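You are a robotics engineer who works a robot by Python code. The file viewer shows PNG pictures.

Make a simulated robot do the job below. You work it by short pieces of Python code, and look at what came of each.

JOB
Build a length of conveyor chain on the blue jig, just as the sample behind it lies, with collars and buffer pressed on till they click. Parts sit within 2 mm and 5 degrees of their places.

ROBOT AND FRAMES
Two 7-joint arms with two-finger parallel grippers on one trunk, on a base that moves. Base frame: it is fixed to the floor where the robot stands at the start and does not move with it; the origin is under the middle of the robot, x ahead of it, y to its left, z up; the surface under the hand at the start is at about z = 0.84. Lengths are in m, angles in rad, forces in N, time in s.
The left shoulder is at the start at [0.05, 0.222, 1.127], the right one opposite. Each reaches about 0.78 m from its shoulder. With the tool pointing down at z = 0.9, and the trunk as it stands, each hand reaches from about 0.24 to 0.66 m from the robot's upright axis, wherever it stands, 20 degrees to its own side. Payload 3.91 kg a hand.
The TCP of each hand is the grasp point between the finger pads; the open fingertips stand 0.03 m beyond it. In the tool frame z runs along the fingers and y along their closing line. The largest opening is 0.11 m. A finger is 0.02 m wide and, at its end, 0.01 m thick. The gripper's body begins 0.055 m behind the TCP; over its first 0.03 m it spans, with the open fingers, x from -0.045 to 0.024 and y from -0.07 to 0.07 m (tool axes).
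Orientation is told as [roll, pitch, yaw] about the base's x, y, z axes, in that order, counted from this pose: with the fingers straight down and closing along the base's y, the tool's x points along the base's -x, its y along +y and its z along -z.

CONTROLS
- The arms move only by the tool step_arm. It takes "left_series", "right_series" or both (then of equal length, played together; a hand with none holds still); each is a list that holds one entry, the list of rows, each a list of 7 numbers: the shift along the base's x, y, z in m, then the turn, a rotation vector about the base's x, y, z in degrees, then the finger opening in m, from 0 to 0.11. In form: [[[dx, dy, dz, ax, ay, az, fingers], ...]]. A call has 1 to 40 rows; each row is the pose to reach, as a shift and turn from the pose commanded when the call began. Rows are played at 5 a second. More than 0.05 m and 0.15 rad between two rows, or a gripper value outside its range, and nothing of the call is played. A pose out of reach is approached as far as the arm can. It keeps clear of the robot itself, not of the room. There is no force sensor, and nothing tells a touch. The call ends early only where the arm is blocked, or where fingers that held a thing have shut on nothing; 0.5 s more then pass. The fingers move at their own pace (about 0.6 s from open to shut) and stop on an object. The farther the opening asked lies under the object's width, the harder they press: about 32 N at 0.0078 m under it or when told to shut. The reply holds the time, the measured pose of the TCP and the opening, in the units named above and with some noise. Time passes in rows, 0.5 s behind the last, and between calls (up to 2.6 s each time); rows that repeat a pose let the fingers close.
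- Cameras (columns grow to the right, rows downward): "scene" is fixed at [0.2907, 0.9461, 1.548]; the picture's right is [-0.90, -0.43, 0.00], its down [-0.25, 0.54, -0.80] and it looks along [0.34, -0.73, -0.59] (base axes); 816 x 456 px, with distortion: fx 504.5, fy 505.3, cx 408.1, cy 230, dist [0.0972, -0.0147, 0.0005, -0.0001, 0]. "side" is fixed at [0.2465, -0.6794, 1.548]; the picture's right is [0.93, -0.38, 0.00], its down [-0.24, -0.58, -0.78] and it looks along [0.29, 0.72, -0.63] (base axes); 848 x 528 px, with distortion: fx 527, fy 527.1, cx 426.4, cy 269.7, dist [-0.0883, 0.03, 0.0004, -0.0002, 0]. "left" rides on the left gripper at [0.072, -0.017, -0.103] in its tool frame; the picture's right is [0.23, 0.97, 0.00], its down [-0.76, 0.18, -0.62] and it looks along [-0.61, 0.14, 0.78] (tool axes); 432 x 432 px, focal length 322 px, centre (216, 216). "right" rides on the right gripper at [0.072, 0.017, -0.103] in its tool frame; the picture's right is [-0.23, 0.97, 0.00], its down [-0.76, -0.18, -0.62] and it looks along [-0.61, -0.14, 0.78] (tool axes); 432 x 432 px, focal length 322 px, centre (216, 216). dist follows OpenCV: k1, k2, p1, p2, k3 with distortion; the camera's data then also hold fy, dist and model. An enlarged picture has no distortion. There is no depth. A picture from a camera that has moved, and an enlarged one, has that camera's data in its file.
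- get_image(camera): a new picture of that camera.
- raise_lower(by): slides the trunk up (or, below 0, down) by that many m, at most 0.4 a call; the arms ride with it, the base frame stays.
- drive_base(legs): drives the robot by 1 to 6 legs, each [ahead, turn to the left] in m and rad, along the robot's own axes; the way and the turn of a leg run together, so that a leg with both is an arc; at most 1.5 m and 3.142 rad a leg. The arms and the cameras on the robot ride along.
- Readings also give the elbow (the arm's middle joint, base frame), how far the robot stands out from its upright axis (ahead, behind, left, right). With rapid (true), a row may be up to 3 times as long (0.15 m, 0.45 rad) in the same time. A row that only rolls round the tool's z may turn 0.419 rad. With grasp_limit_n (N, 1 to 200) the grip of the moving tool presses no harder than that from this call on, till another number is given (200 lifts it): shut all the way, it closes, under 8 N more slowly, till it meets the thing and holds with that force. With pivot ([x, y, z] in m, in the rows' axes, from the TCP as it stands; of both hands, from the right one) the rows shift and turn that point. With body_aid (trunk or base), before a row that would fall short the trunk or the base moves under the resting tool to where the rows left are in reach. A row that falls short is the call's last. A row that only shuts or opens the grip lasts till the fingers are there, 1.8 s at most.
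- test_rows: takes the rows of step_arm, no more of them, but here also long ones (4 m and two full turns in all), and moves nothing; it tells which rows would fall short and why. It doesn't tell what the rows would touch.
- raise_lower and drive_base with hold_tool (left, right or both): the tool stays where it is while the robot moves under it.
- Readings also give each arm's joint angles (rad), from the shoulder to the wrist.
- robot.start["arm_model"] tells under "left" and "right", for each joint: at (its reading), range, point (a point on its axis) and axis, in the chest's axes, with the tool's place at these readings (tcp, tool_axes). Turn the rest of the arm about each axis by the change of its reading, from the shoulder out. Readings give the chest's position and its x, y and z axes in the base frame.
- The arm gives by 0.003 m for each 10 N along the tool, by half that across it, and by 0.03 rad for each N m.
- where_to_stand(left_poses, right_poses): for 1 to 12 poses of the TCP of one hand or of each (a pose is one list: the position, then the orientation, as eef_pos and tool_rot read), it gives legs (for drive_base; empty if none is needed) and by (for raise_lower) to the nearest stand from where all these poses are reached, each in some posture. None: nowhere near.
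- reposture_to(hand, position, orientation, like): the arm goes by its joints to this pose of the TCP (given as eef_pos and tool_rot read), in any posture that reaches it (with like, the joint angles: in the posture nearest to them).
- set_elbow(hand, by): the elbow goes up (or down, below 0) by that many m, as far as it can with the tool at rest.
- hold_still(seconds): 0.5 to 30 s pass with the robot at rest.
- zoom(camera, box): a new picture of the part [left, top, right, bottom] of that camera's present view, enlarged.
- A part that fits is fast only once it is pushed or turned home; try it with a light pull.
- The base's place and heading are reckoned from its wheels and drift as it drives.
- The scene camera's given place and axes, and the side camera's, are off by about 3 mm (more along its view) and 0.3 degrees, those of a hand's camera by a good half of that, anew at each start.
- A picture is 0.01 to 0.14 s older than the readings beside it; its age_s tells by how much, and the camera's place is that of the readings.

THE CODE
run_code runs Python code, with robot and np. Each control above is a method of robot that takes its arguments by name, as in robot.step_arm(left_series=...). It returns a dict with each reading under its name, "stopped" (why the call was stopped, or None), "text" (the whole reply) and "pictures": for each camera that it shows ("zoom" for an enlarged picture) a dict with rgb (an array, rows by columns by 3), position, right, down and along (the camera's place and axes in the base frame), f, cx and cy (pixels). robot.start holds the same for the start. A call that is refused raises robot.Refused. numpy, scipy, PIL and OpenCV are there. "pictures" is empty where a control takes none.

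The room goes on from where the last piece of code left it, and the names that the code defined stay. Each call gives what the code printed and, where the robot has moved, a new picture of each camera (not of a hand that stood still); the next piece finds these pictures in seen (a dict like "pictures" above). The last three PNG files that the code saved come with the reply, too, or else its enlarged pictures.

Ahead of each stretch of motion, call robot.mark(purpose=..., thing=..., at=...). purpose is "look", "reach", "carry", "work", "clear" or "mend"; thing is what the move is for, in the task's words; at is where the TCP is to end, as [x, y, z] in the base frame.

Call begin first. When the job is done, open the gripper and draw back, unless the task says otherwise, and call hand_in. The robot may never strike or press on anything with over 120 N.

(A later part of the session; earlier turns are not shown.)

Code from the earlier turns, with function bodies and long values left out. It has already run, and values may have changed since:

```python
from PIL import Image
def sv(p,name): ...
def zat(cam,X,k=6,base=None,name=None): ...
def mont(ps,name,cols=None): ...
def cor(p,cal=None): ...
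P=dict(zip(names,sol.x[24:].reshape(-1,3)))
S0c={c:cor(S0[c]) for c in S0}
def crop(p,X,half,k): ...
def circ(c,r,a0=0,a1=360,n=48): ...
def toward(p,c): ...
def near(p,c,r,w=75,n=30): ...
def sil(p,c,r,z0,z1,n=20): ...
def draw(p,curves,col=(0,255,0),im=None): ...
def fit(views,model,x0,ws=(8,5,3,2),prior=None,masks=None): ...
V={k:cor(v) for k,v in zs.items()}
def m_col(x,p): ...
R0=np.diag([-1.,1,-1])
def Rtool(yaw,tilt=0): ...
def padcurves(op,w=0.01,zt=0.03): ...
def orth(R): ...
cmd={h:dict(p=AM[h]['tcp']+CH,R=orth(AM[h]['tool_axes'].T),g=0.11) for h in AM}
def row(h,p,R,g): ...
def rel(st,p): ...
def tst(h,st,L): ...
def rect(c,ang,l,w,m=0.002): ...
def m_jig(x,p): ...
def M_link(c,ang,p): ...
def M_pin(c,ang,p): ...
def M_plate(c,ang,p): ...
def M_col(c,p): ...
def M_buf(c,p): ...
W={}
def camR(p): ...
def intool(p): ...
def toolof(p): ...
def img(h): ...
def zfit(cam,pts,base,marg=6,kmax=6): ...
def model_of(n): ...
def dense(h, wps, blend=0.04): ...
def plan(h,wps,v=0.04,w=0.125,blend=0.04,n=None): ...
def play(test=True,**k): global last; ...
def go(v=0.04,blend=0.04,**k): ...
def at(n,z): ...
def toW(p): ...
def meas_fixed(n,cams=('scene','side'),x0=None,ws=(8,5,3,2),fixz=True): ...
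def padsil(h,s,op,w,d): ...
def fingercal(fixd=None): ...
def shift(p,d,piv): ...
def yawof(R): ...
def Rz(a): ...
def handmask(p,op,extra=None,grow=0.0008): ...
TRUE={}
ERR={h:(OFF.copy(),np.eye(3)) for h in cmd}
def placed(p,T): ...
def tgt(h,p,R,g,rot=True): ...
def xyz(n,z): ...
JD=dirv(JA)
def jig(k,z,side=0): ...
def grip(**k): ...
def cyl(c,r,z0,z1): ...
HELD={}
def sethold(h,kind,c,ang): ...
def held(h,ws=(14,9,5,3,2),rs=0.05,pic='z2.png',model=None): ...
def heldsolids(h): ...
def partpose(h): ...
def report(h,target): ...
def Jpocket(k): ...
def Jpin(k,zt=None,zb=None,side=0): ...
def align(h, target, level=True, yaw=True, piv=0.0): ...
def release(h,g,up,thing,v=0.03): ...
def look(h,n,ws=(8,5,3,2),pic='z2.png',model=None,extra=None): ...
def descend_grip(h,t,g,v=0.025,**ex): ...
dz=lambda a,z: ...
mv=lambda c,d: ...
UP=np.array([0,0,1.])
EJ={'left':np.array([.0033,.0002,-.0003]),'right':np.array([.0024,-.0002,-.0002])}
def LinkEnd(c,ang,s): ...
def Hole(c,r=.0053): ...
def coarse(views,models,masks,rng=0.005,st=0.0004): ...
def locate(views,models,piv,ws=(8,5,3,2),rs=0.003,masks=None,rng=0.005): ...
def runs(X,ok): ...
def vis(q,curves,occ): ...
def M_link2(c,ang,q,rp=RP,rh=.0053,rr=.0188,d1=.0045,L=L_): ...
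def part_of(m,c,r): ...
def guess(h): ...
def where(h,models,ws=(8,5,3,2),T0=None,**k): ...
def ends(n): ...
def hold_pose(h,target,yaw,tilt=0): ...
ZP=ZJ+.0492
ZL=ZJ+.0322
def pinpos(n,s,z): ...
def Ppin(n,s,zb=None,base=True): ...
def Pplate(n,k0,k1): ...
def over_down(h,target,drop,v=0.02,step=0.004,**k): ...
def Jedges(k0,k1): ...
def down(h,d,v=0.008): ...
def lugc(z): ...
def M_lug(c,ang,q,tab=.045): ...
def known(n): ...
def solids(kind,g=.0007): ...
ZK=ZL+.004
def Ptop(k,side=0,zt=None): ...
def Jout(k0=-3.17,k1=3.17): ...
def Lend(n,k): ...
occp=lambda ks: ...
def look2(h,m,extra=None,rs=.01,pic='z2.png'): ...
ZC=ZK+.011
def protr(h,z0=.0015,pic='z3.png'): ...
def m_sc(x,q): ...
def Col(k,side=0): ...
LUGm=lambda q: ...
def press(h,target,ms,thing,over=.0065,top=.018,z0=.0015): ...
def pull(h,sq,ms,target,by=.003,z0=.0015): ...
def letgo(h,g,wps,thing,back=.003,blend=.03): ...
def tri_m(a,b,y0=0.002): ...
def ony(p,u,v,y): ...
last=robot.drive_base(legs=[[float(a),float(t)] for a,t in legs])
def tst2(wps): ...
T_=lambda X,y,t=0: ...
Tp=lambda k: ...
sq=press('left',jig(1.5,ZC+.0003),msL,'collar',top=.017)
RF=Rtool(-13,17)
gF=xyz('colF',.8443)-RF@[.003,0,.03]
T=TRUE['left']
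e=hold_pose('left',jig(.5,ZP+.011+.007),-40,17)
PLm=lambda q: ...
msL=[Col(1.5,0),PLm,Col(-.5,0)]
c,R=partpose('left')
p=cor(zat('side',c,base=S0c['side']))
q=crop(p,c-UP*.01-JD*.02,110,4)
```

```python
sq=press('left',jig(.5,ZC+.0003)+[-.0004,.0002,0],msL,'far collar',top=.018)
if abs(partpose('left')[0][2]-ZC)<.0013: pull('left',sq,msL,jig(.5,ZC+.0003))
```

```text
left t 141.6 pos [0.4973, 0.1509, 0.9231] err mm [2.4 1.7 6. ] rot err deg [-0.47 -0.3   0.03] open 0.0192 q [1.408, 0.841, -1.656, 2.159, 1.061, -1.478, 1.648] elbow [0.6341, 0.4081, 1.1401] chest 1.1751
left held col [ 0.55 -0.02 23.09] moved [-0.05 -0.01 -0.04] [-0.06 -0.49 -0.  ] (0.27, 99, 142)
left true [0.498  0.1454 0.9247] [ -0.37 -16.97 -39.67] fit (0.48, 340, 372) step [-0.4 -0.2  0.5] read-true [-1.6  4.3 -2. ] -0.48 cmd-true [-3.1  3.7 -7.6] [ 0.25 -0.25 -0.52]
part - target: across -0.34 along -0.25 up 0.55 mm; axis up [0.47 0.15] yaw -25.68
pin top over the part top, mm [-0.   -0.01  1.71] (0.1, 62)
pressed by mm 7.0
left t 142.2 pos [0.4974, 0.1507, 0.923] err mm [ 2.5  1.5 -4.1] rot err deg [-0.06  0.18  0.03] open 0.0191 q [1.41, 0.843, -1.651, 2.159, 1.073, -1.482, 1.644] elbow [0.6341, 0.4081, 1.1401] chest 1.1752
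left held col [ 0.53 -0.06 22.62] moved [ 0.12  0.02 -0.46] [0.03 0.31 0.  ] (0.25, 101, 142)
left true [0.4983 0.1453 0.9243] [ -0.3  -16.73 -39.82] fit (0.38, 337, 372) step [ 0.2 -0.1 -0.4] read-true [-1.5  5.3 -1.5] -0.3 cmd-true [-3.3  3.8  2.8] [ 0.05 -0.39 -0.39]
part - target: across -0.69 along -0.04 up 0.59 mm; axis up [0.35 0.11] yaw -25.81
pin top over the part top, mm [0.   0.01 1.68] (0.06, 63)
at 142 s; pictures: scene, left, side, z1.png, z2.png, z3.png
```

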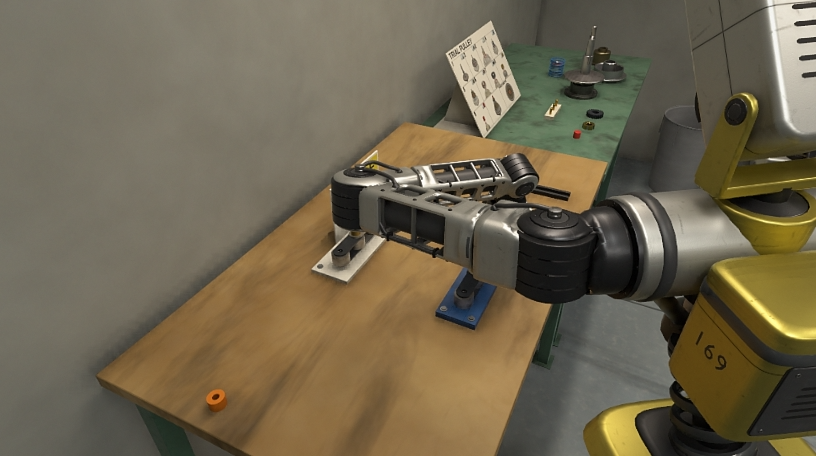

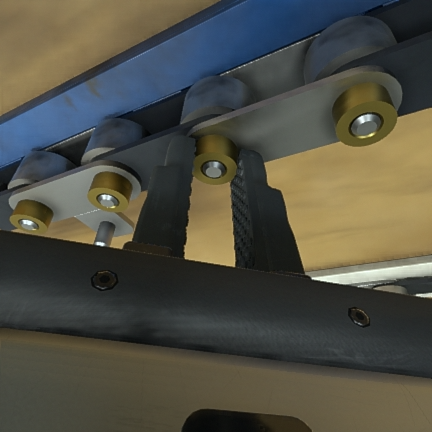

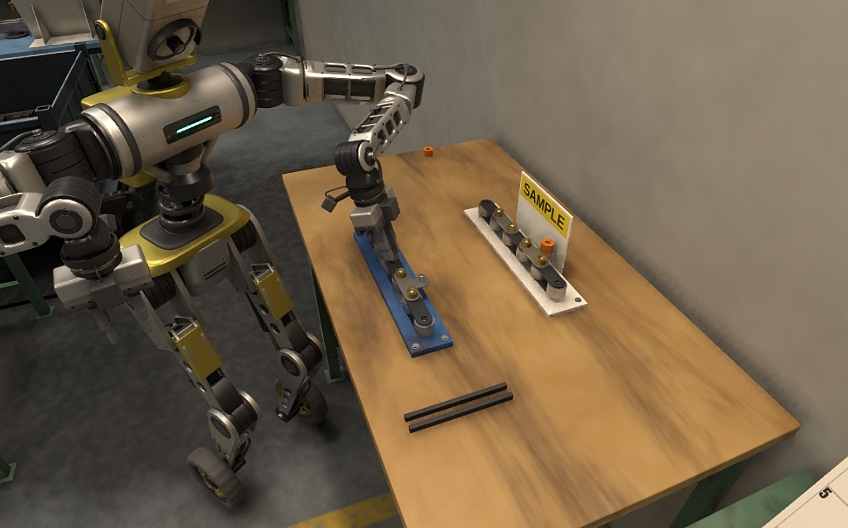

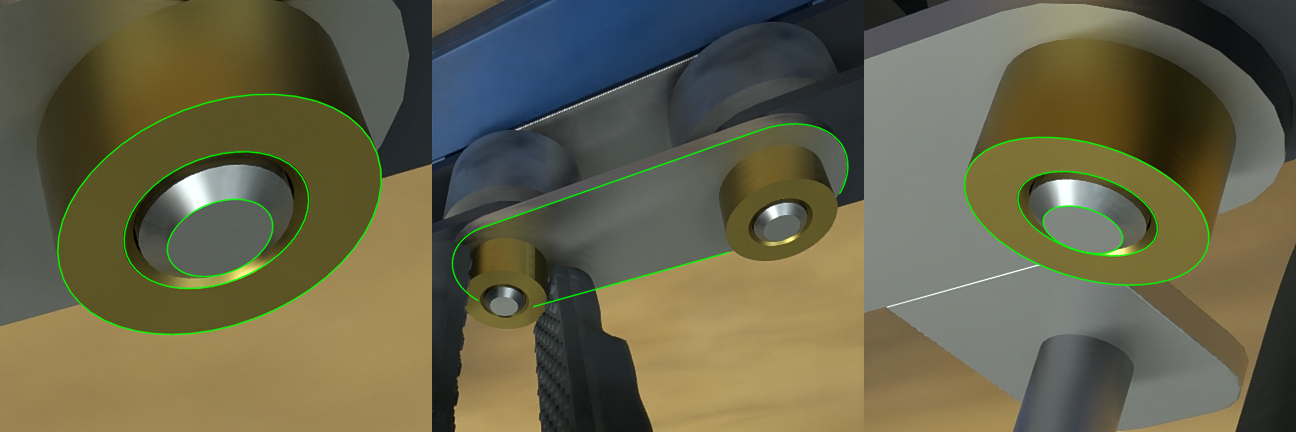

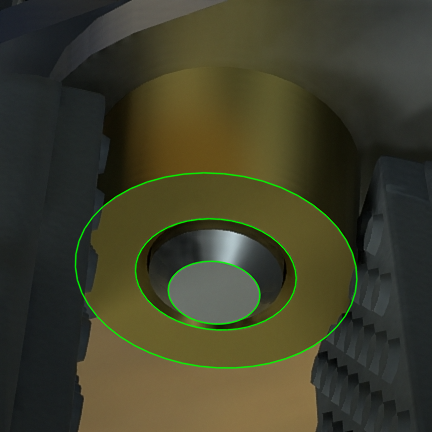

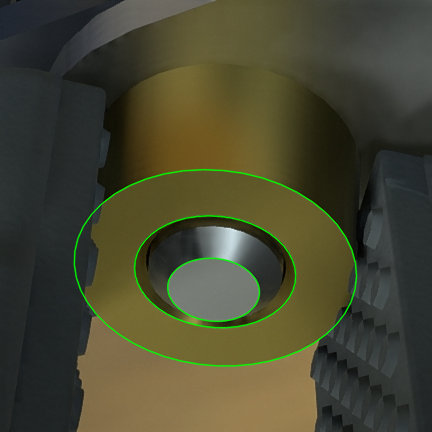

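```python
c=cmd['left'];letgo('left',.036,[(c['p']+UP*.03,c['R'],.036)],'far collar')
ERR['left']=(np.array([-.0005,.0045,-.0003]),Rz(-.2))
robot.mark(purpose='reach',thing='buffer',at=tgt('left',xyz('buf',.876),R0,0)[0].tolist())
go(left=[tgt('left',xyz('buf',.955)-[.01,.02,0],Rtool(-11),.048),tgt('left',xyz('buf',.903),Rtool(-10),.048)])
where('left',[known('buf')],pic='z1.png',rs=.001);
```

```text
left t 143.6 pos [0.4972, 0.1493, 0.9567] err mm [ 2.3  0.1 -0.4] rot err deg [0.01 0.27 0.03] open 0.0362 q [1.489, 0.848, -1.618, 2.176, 1.169, -1.525, 1.63] elbow [0.6376, 0.4092, 1.1562] chest 1.1757
left t 147.5 pos [0.787, 0.6348, 0.9015] err mm [ 2.4  0.8 -1.2] rot err deg [-0.2  -0.14 -0.11] open 0.0484 q [1.494, 1.986, -1.831, 1.365, 1.676, -1.251, 0.162] elbow [0.5251, 0.7104, 1.181] chest 1.178
left true [0.785 0.63  0.901] [ -0.02   0.04 -10.  ] fit (0.24, 141, 142) step [-0.1  0.5 -2. ] read-true [0.2 5.2 0.8] -0.26 cmd-true [-0.4  4.   1.7] [ 0.01 -0.04 -0.2 ]
at 148 s; pictures: scene, left, side, z1.png
```

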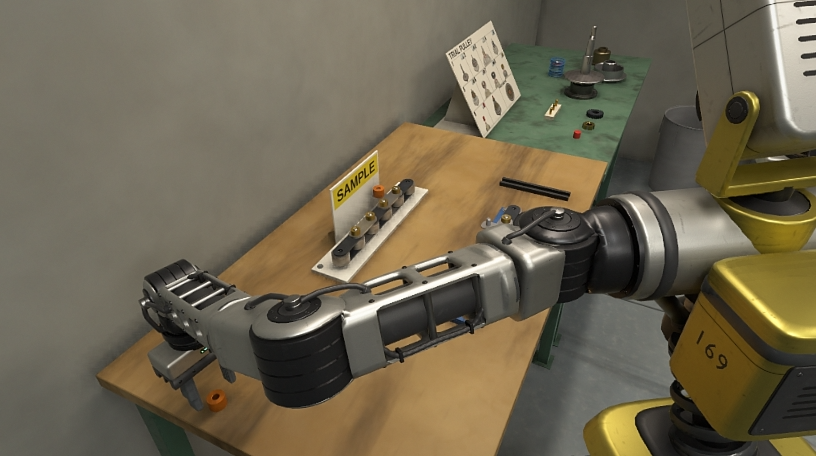

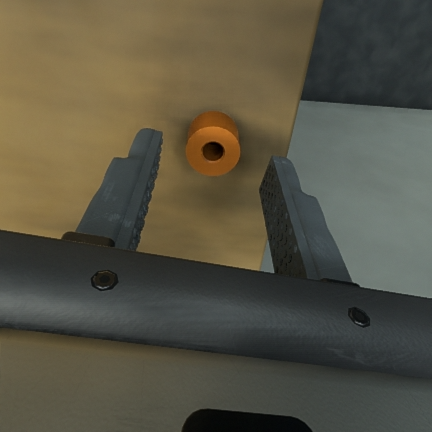

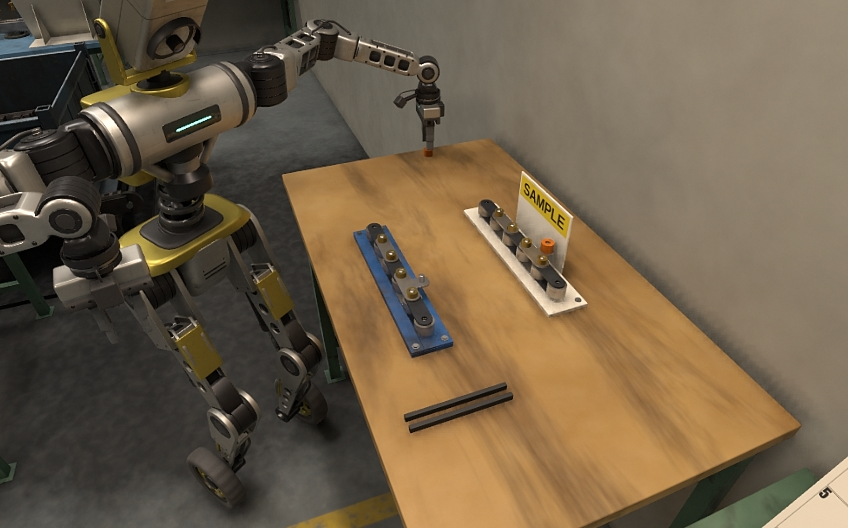

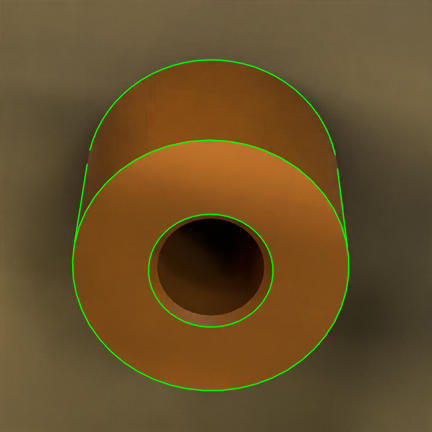

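```python
ZB=ZK+.0202;lp=jig(-1,ZK+.017,.031)
p=cor(zat('side',lp,base=S0c['side']))
x,e=fit([p],lambda x,q:[circ(x,.0034),near(q,x-UP*.017,.005)]+sil(q,x,.005,x[2]-.015,x[2]-.003),lp,ws=(4,3,2),prior=np.array([1,1,1e-5]));print('lug pin off',(x-lp)*1e3,e)
descend_grip('left',tgt('left',xyz('buf',.8755),Rtool(-10),.048),0.,v=.015)
TRUE['left']=guess('left');sethold('left','buf',W['buf'],90);held('left',ws=(8,5,3,2),rs=.002,pic=None)
assert .023<last['left_opening']<.028
ERR['left']=(np.array([-.0022,.003,-.0003]),Rz(-.3))
robot.mark(purpose='carry',thing='buffer',at=hold_pose('left',jig(-1,ZB,.0313),-6)[0].tolist())
c=cmd['left'];e=hold_pose('left',jig(-1,ZB+.017+.008,.0313),-6)
go(left=[(c['p']+[-.008,-.02,.088],c['R'],0.),dz(e,.016),e],blend=.04)
held('left',ws=(5,3,2),rs=.002,pic='z3.png')
LUGm=lambda q:vis(q,known('lug')(q),[cyl(jig(k,0),.0112,ZK,ZC) for k in(-.5,-1.5)])
msL=[Col(-.5,0),LUGm,Col(-1.5,.0003)]
where('left',msL,extra=heldsolids('left'));report('left',jig(-1,ZB,.0313))
c,R=partpose('left');p=cor(zat('side',c,base=S0c['side']));q=crop(p,c-UP*.02,110,4);Image.fromarray(draw(q,M_buf(c,q)+[circ(jig(-1,ZK,.0313),.005)])).save('z2.png')
```

```text
lug pin off [-0.0985  0.6911  0.    ] (0.23, 116)
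left t 148.9 pos [0.786, 0.6345, 0.8764] err mm [ 1.2  1.  -0.8] rot err deg [-0.14 -0.15 -0.11] open 0.0253 q [1.497, 1.953, -1.925, 1.339, 1.703, -1.166, 0.157] elbow [0.5297, 0.7035, 1.1779] chest 1.178
left held buf [-0.11 -0.25 14.09] moved [-0.06  0.27 -0.58] [-0.05 -0.15 -0.  ] (0.24, 100, 142)
left t 153.3 pos [0.5339, 0.0507, 0.9498] err mm [3.3 0.9 0.2] rot err deg [-0.3  -0.08 -0.23] open 0.0253 q [1.47, 0.562, -1.545, 1.475, 1.487, -1.531, 1.782] elbow [0.6054, 0.3327, 1.15] chest 1.1779
left held buf [-0.24 -0.19 14.28] moved [-0.14 -0.03  0.19] [-0.03 -0.07 -0.  ] (0.24, 101, 142)
left true [0.5356 0.0452 0.9503] [ 0.19  0.04 -6.32] fit (0.43, 408, 479) step [ 2.8 -1.7  0.4] read-true [-1.6  4.9 -0.8] -0.16 cmd-true [-5.   4.7 -0.7] [-0.19 -0.02  0.02]
part - target: across 2.92 along -1.53 up 25.25 mm; axis up [ 0.21 -0.28] yaw 4.78
at 153 s; pictures: scene, left, side, z3.png, z1.png, z2.png
```

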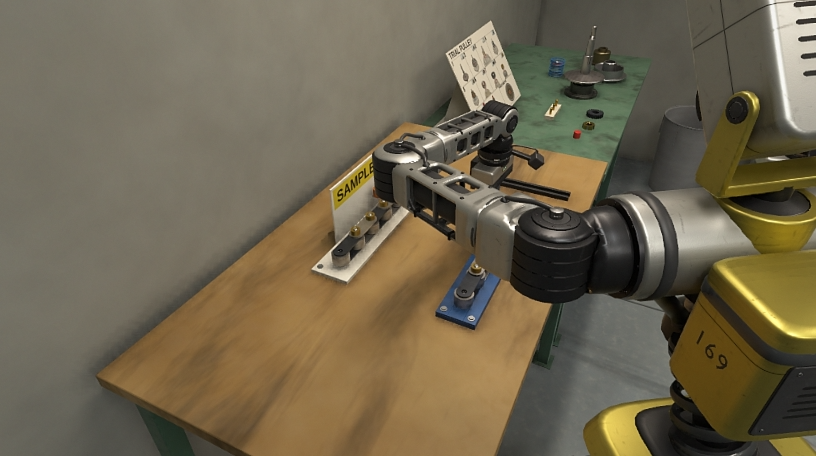

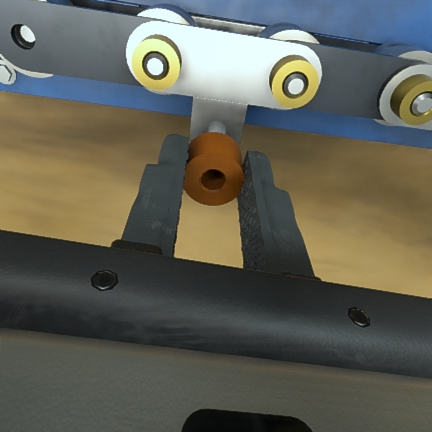

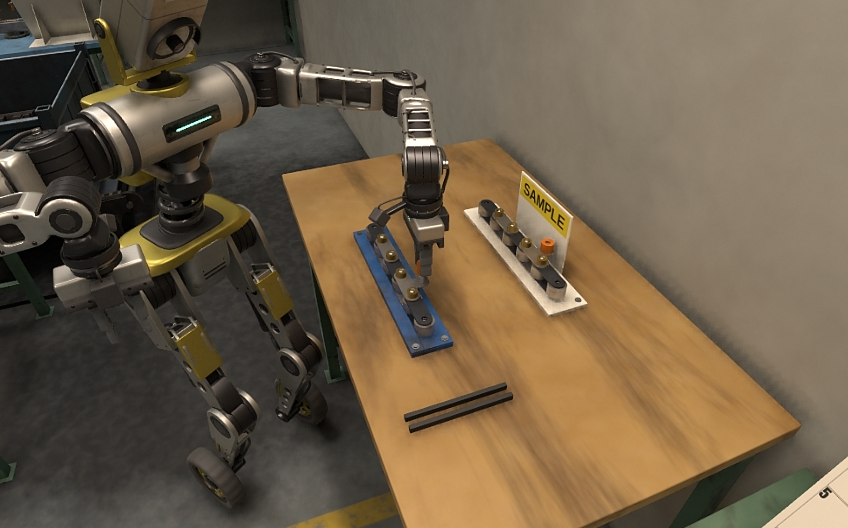

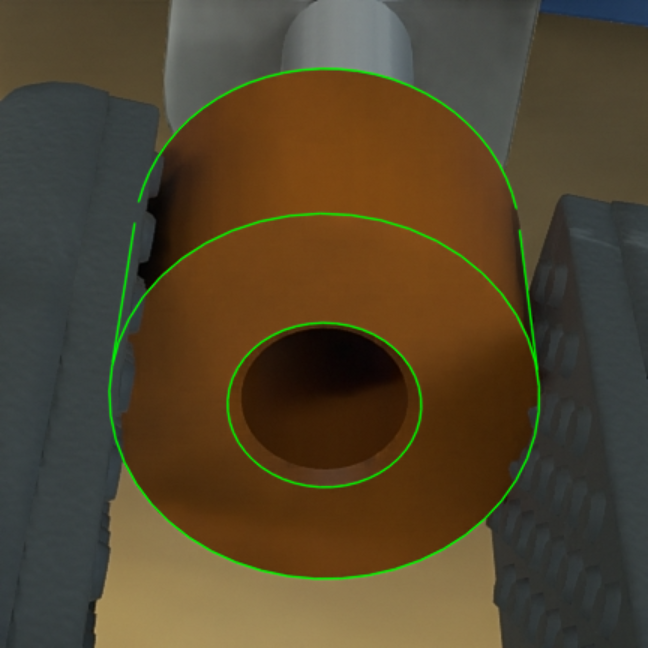

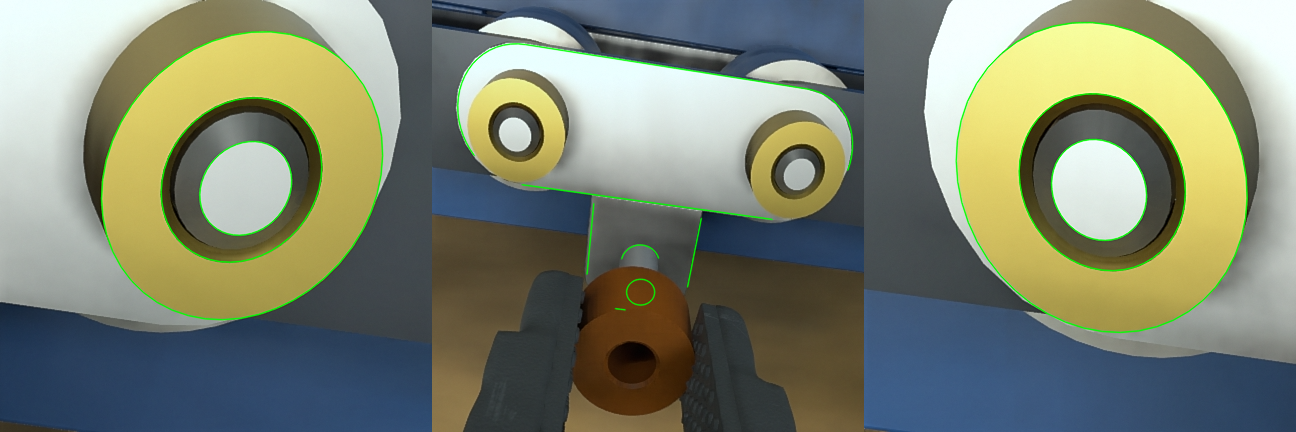

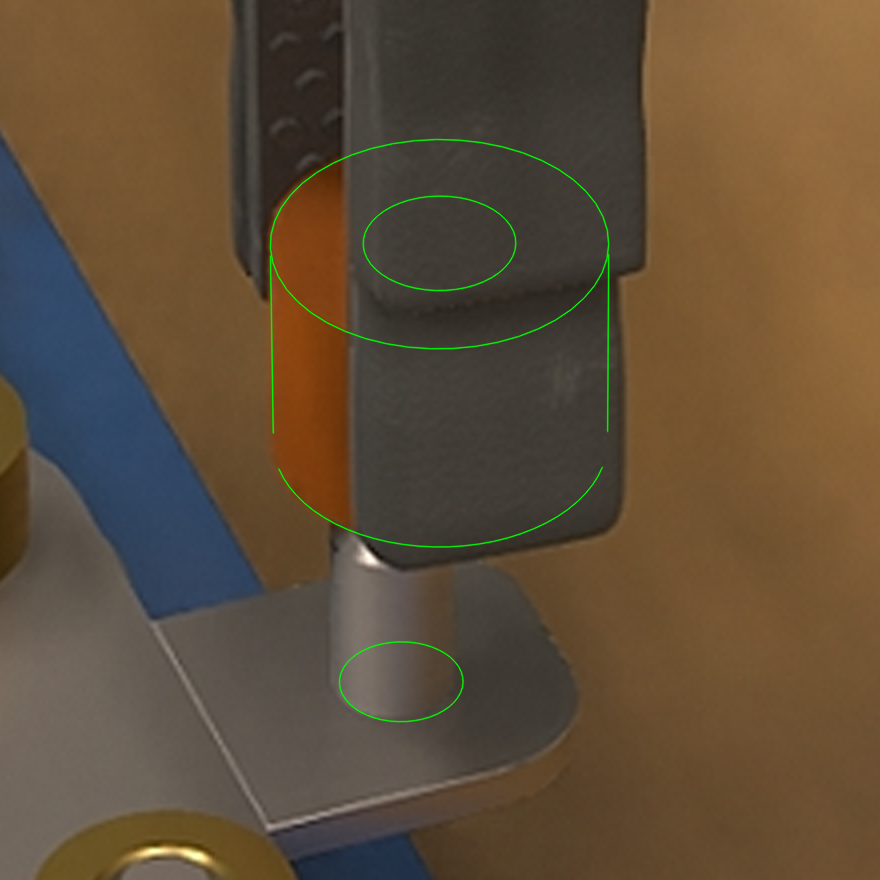

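```python
tb=jig(-1,ZB,.0308)
sq=press('left',tb,msL,'buffer',top=.023,over=.006,z0=-.0025)
if abs(partpose('left')[0][2]-ZB)<.001: pull('left',sq,msL,tb,z0=-.0025)
```

```text
left t 155.2 pos [0.5302, 0.052, 0.9254] err mm [3.  0.6 7. ] rot err deg [-0.29 -0.02 -0.35] open 0.0251 q [1.424, 0.557, -1.557, 1.473, 1.452, -1.492, 1.789] elbow [0.6044, 0.3302, 1.1382] chest 1.1776
left held buf [-0.17 -0.21 14.22] moved [ 0.07  0.01 -0.06] [-0.03  0.4  -0.  ] (0.17, 102, 142)
left true [0.5314 0.0467 0.926 ] [ 0.02 -0.06 -6.36] fit (0.3, 350, 468) step [-0.9 -0.1  1. ] read-true [-1.2  4.5  0.5] -0.24 cmd-true [-4.2  4.8 -7.6] [-0.02  0.06  0.06]
part - target: across -0.83 along -0.15 up 0.95 mm; axis up [-0.27 -0.15] yaw 4.75
pin top over the part top, mm [-0.   0.  -4.5] (0.4, 22)
pressed by mm 6.9
left t 155.9 pos [0.53, 0.0525, 0.9259] err mm [ 2.8  1.1 -2.4] rot err deg [-0.22 -0.38 -0.35] open 0.0251 q [1.426, 0.562, -1.555, 1.485, 1.447, -1.496, 1.798] elbow [0.6057, 0.3303, 1.1379] chest 1.1754
left held buf [-0.23 -0.22 14.21] moved [-0.05  0.01 -0.  ] [-0.06 -0.27 -0.01] (0.12, 99, 142)
left true [0.5315 0.0468 0.9261] [ 0.   -0.16 -6.42] fit (0.28, 358, 468) step [0.  0.1 0.1] read-true [-2.6  5.4  0.3] -0.17 cmd-true [-4.2  4.7  2.2] [0.01 0.16 0.12]
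part - target: across -0.72 along -0.08 up 1.03 mm; axis up [-0.09 -0.17] yaw 4.7
pin top over the part top, mm [-0.   -0.   -2.49] (0.3, 26)
at 156 s; pictures: scene, left, side, z1.png, z2.png, z3.png
```

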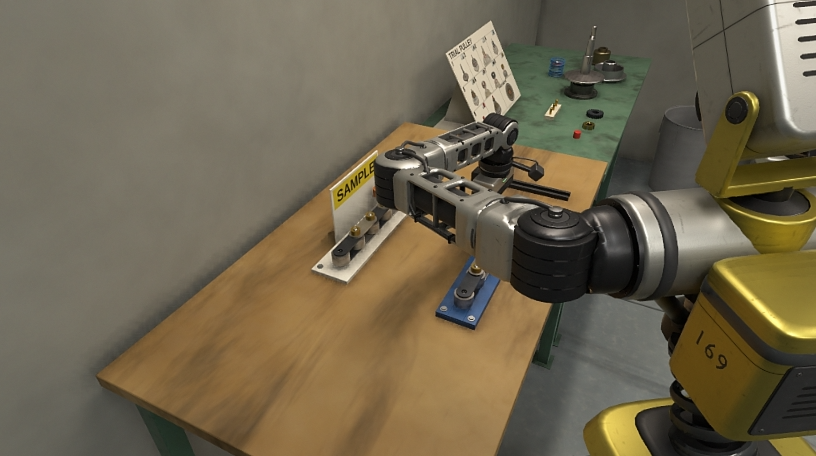

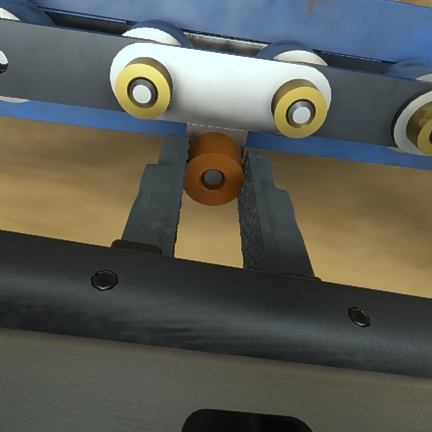

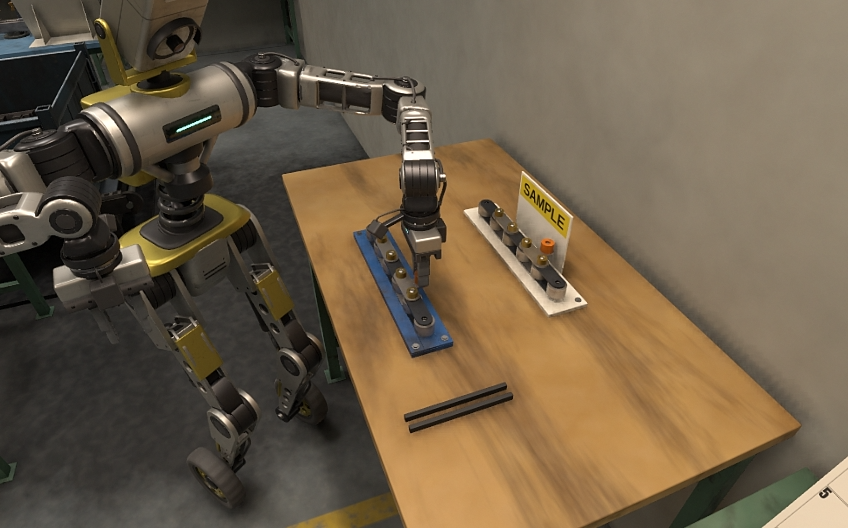

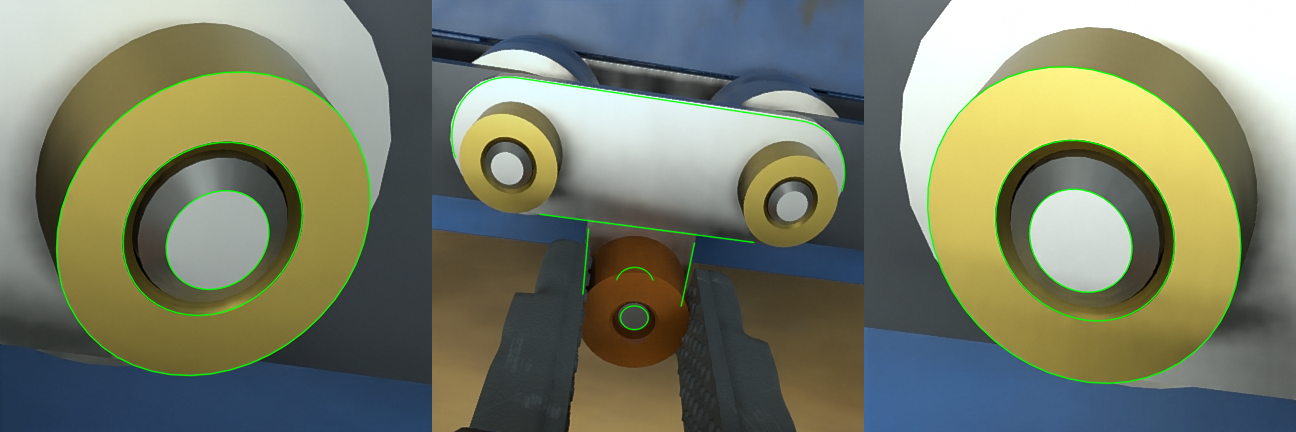

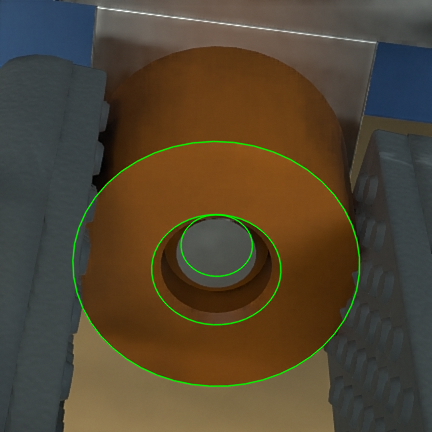

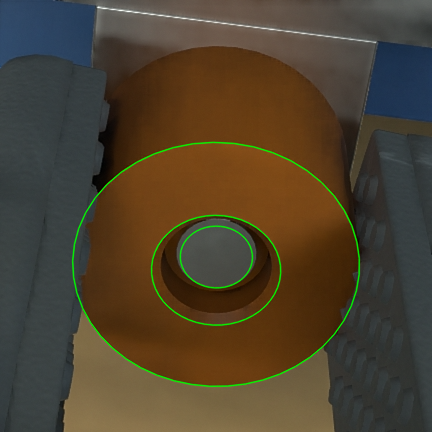

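```python
h='left';kind,c,R=HELD[h];T=(-R.T@c,R.T);b=img(h);pb=placed(b,T);raw=zfit(h,[circ(np.zeros(3),.008)],pb,marg=6);p=placed(raw,T)
def far(q,c,r,w=120): t=toward(q,np.array(c))+180;return circ(c,r,t-w,t+w,50)
x,e=fit([p],lambda x,q:[far(q,[0,0,x[0]],x[1])],[-.0032,.0037],ws=(5,3,2));print('mine: pin depth, radius',x*1e3,e)
i1=draw(p,[far(p,[0,0,x[0]],x[1]),circ(np.zeros(3),.006)])
ps=cor(zat('side',P['sb'],base=S0c['side']))
xs,e=fit([ps,V['scene','s']],lambda x,q:m_col(np.r_[x[:3],.0133,.006,x[3]],q),[.8112,.042,.9114,.0202],ws=(2,1.5))
x2,e=fit([ps],lambda x,q:[far(q,xs[:3]+UP*x[0],x[1],80)],[-.0032,x[1]],ws=(2,1.5),prior=np.array([1,1e-6]));print('sample: pin depth, radius',x2*1e3,e,xs)
i2=crop(ps,xs[:3]-UP*.008,72,3)['rgb']
pm=cor(zat('side',tb,base=S0c['side']));q=crop(pm,tb-UP*.012,72,6);Image.fromarray(np.hstack([q['rgb'],draw(q,M_buf(jig(-1,ZB,.0308),q))])).save('z2.png')
mont([i1,i2],'z1.png')
```

```text
mine: pin depth, radius [-3.0931  3.7704] (0.17, 50)
sample: pin depth, radius [-3.0607  3.7704] (0.02, 52) [0.8112 0.042  0.9113 0.0202]
at 156 s; pictures: z2.png, z1.png
```

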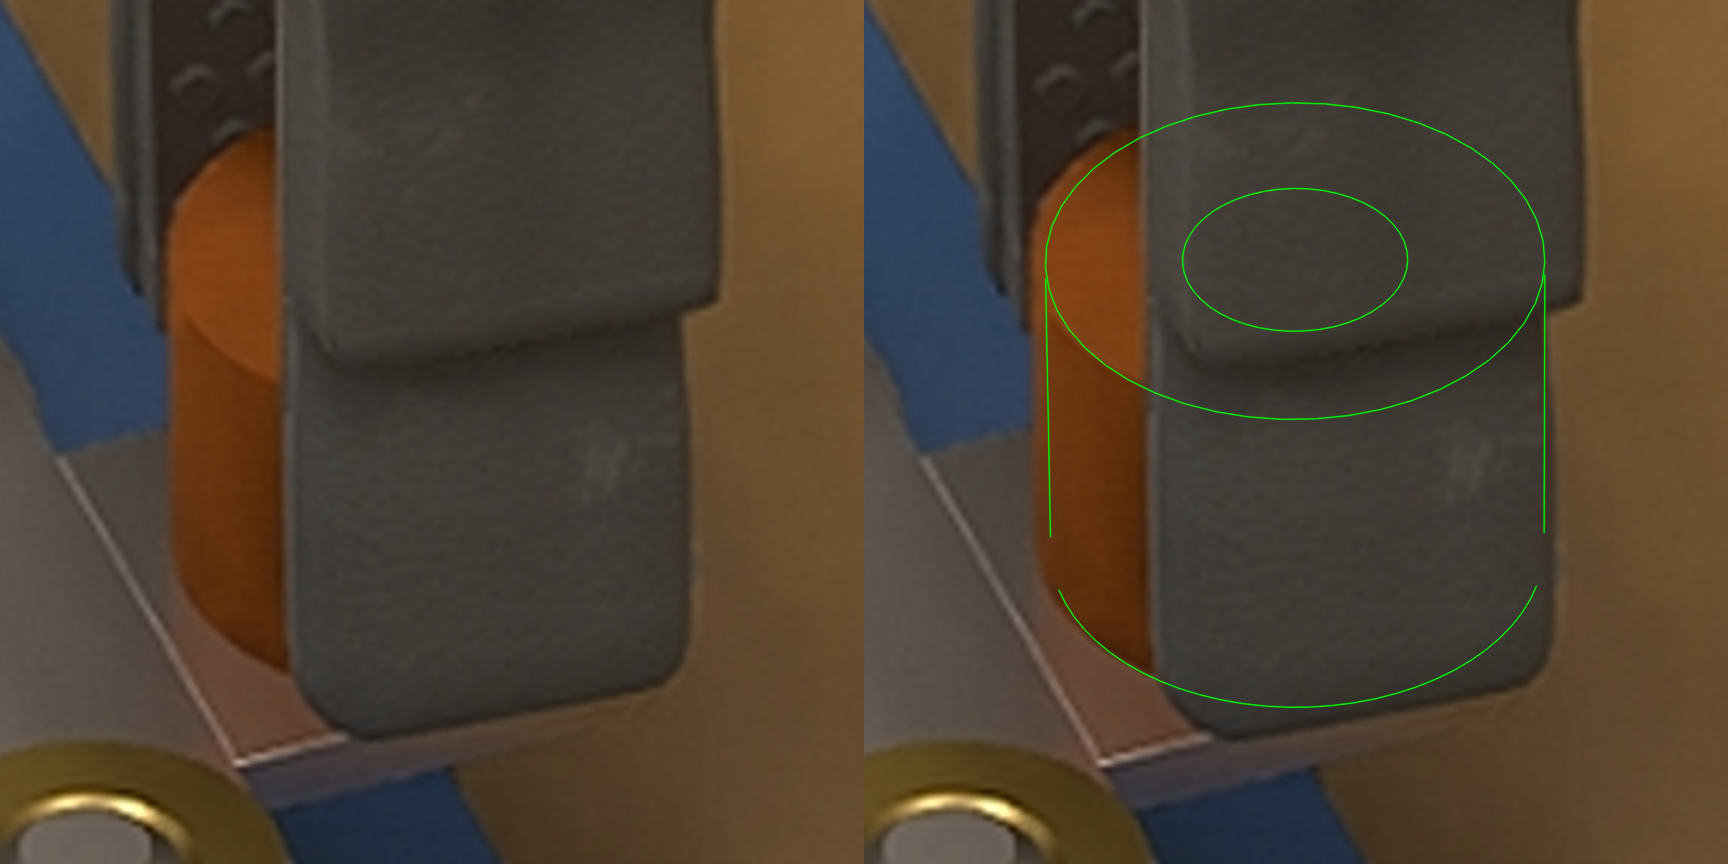

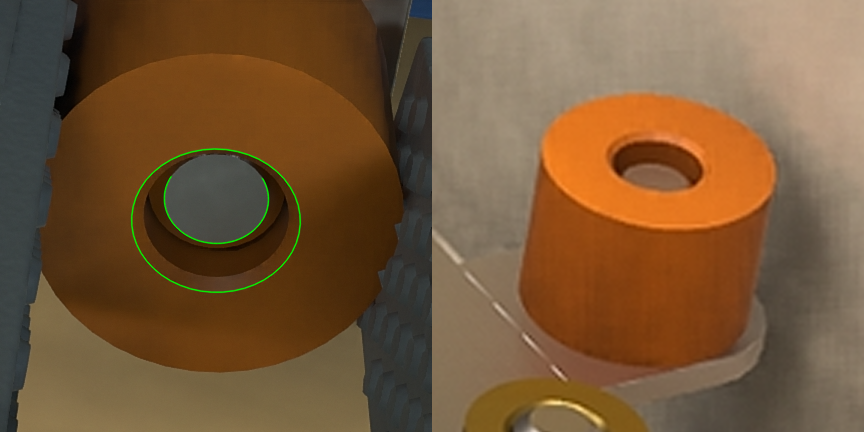

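```python
c=cmd['left'];letgo('left',.042,[(c['p']+UP*.06,c['R'],.042),(np.array([.60,.25,1.08]),Rtool(-25),.06)],'buffer')
def m_chain(x,q,k): 
    if k=='buf': return m_col(np.r_[x,.0133,.006,.0202],q)
    if k=='end': return [circ(x,.0053)]
    return M_col(x,q)+[circ(x+UP*.0018,.0034)]
for k,kind,z,sd in[(2.5,'end',ZL,0),(1.5,'col',ZC,0),(.5,'col',ZC,0),(-.5,'col',ZC,0),(-1.5,'col',ZC,0),(-2.5,'end',ZL,0),(-1,'buf',ZB,.031)]:
    X=jig(k,z+.0003,sd);p=cor(zat('side',X,base=S0c['side']))
    x,e=fit([p],lambda x,q:m_chain(x,q,kind),X,ws=(3,2,1.5),prior=np.array([1,1,1e-5]));print(k,kind,'off mm',np.round((x-X)*1e3,2),e)
sv(zat('side',jig(0,.88,.14),k=2.6,base=S0c['side']),'z1.png')
sv(zat('side',jig(0,.88),k=4,base=S0c['side']),'z2.png')
sv(zat('scene',jig(0,.88,.14),k=2.4,base=S0c['scene']),'z3.png')
```

```text
left t 158.7 pos [0.6023, 0.2489, 1.0803] err mm [ 2.3 -1.1  0.3] rot err deg [-0.24  0.3  -0.21] open 0.0604 q [1.691, 1.243, -1.382, 1.997, 1.738, -1.824, 1.325] elbow [0.6353, 0.5275, 1.1936] chest 1.1763
2.5 end off mm [-0.05 -0.08 -0.  ] (0.04, 46)
1.5 col off mm [-0.03 -0.   -0.  ] (0.18, 166)
0.5 col off mm [-0.37 -0.02 -0.  ] (0.02, 170)
-0.5 col off mm [-0.44  0.92 -0.  ] (0.02, 166)
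-1.5 col off mm [ 0.14  0.98 -0.  ] (0.03, 180)
-2.5 end off mm [0.29 0.89 0.  ] (0.0, 49)
-1 buf off mm [-0.63  1.05  0.  ] (0.27, 138)
at 159 s; pictures: scene, left, side, z1.png, z2.png, z3.png
```

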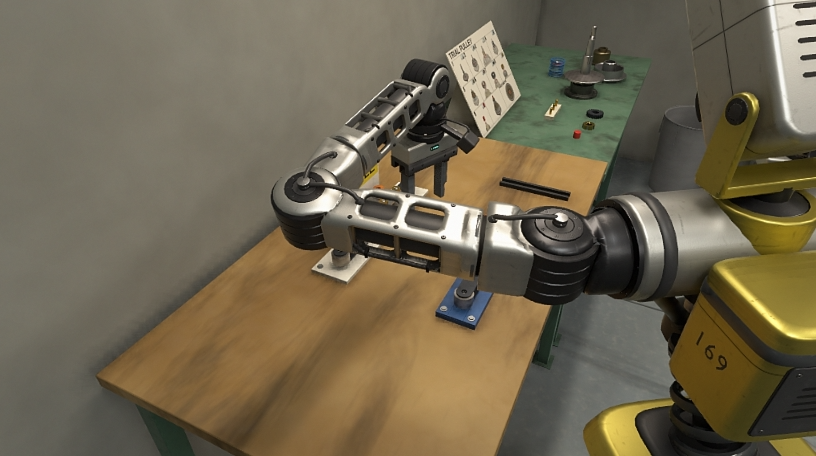

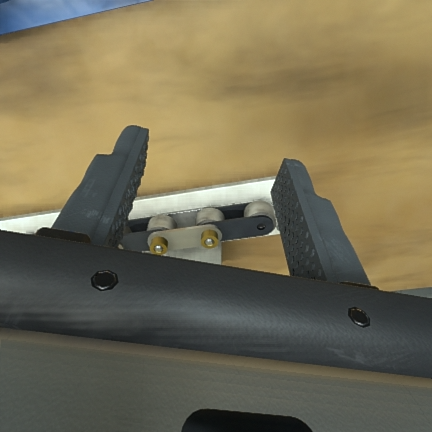

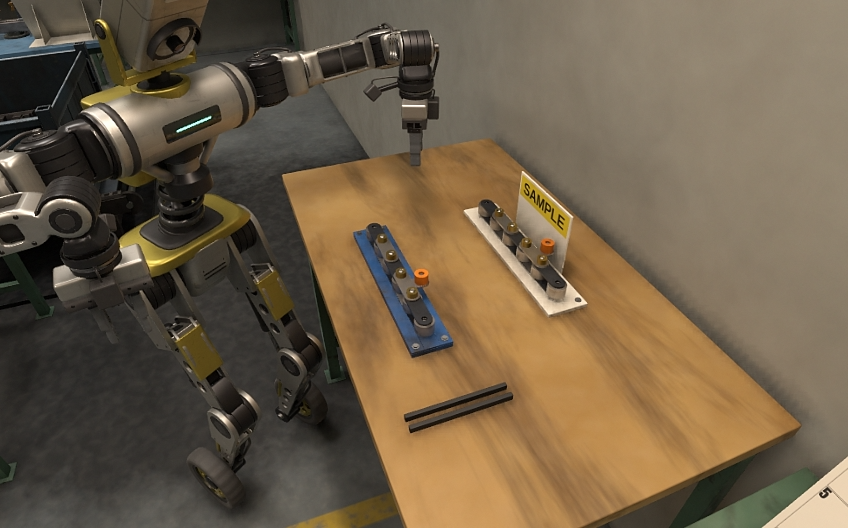

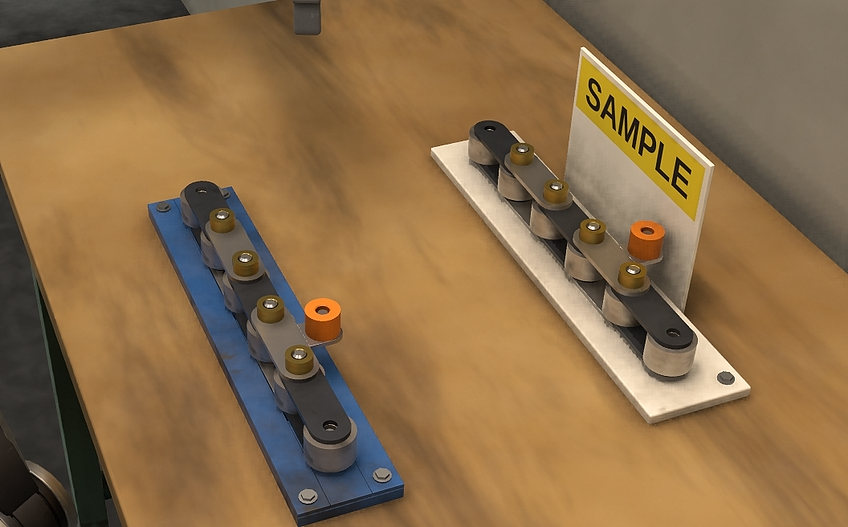

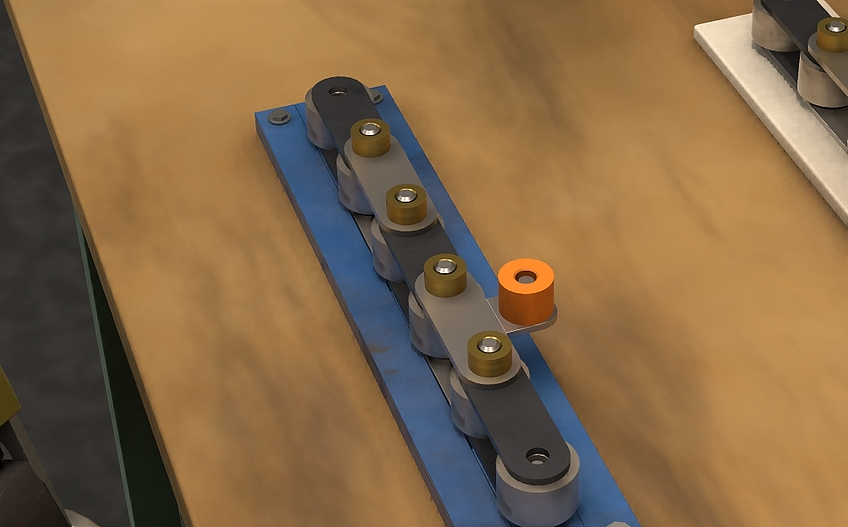

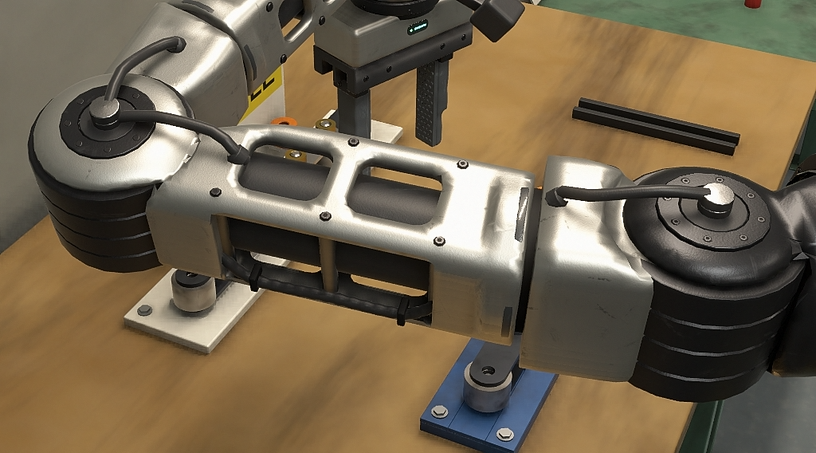

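Request:
hand_in()

```text
Handed in.
```

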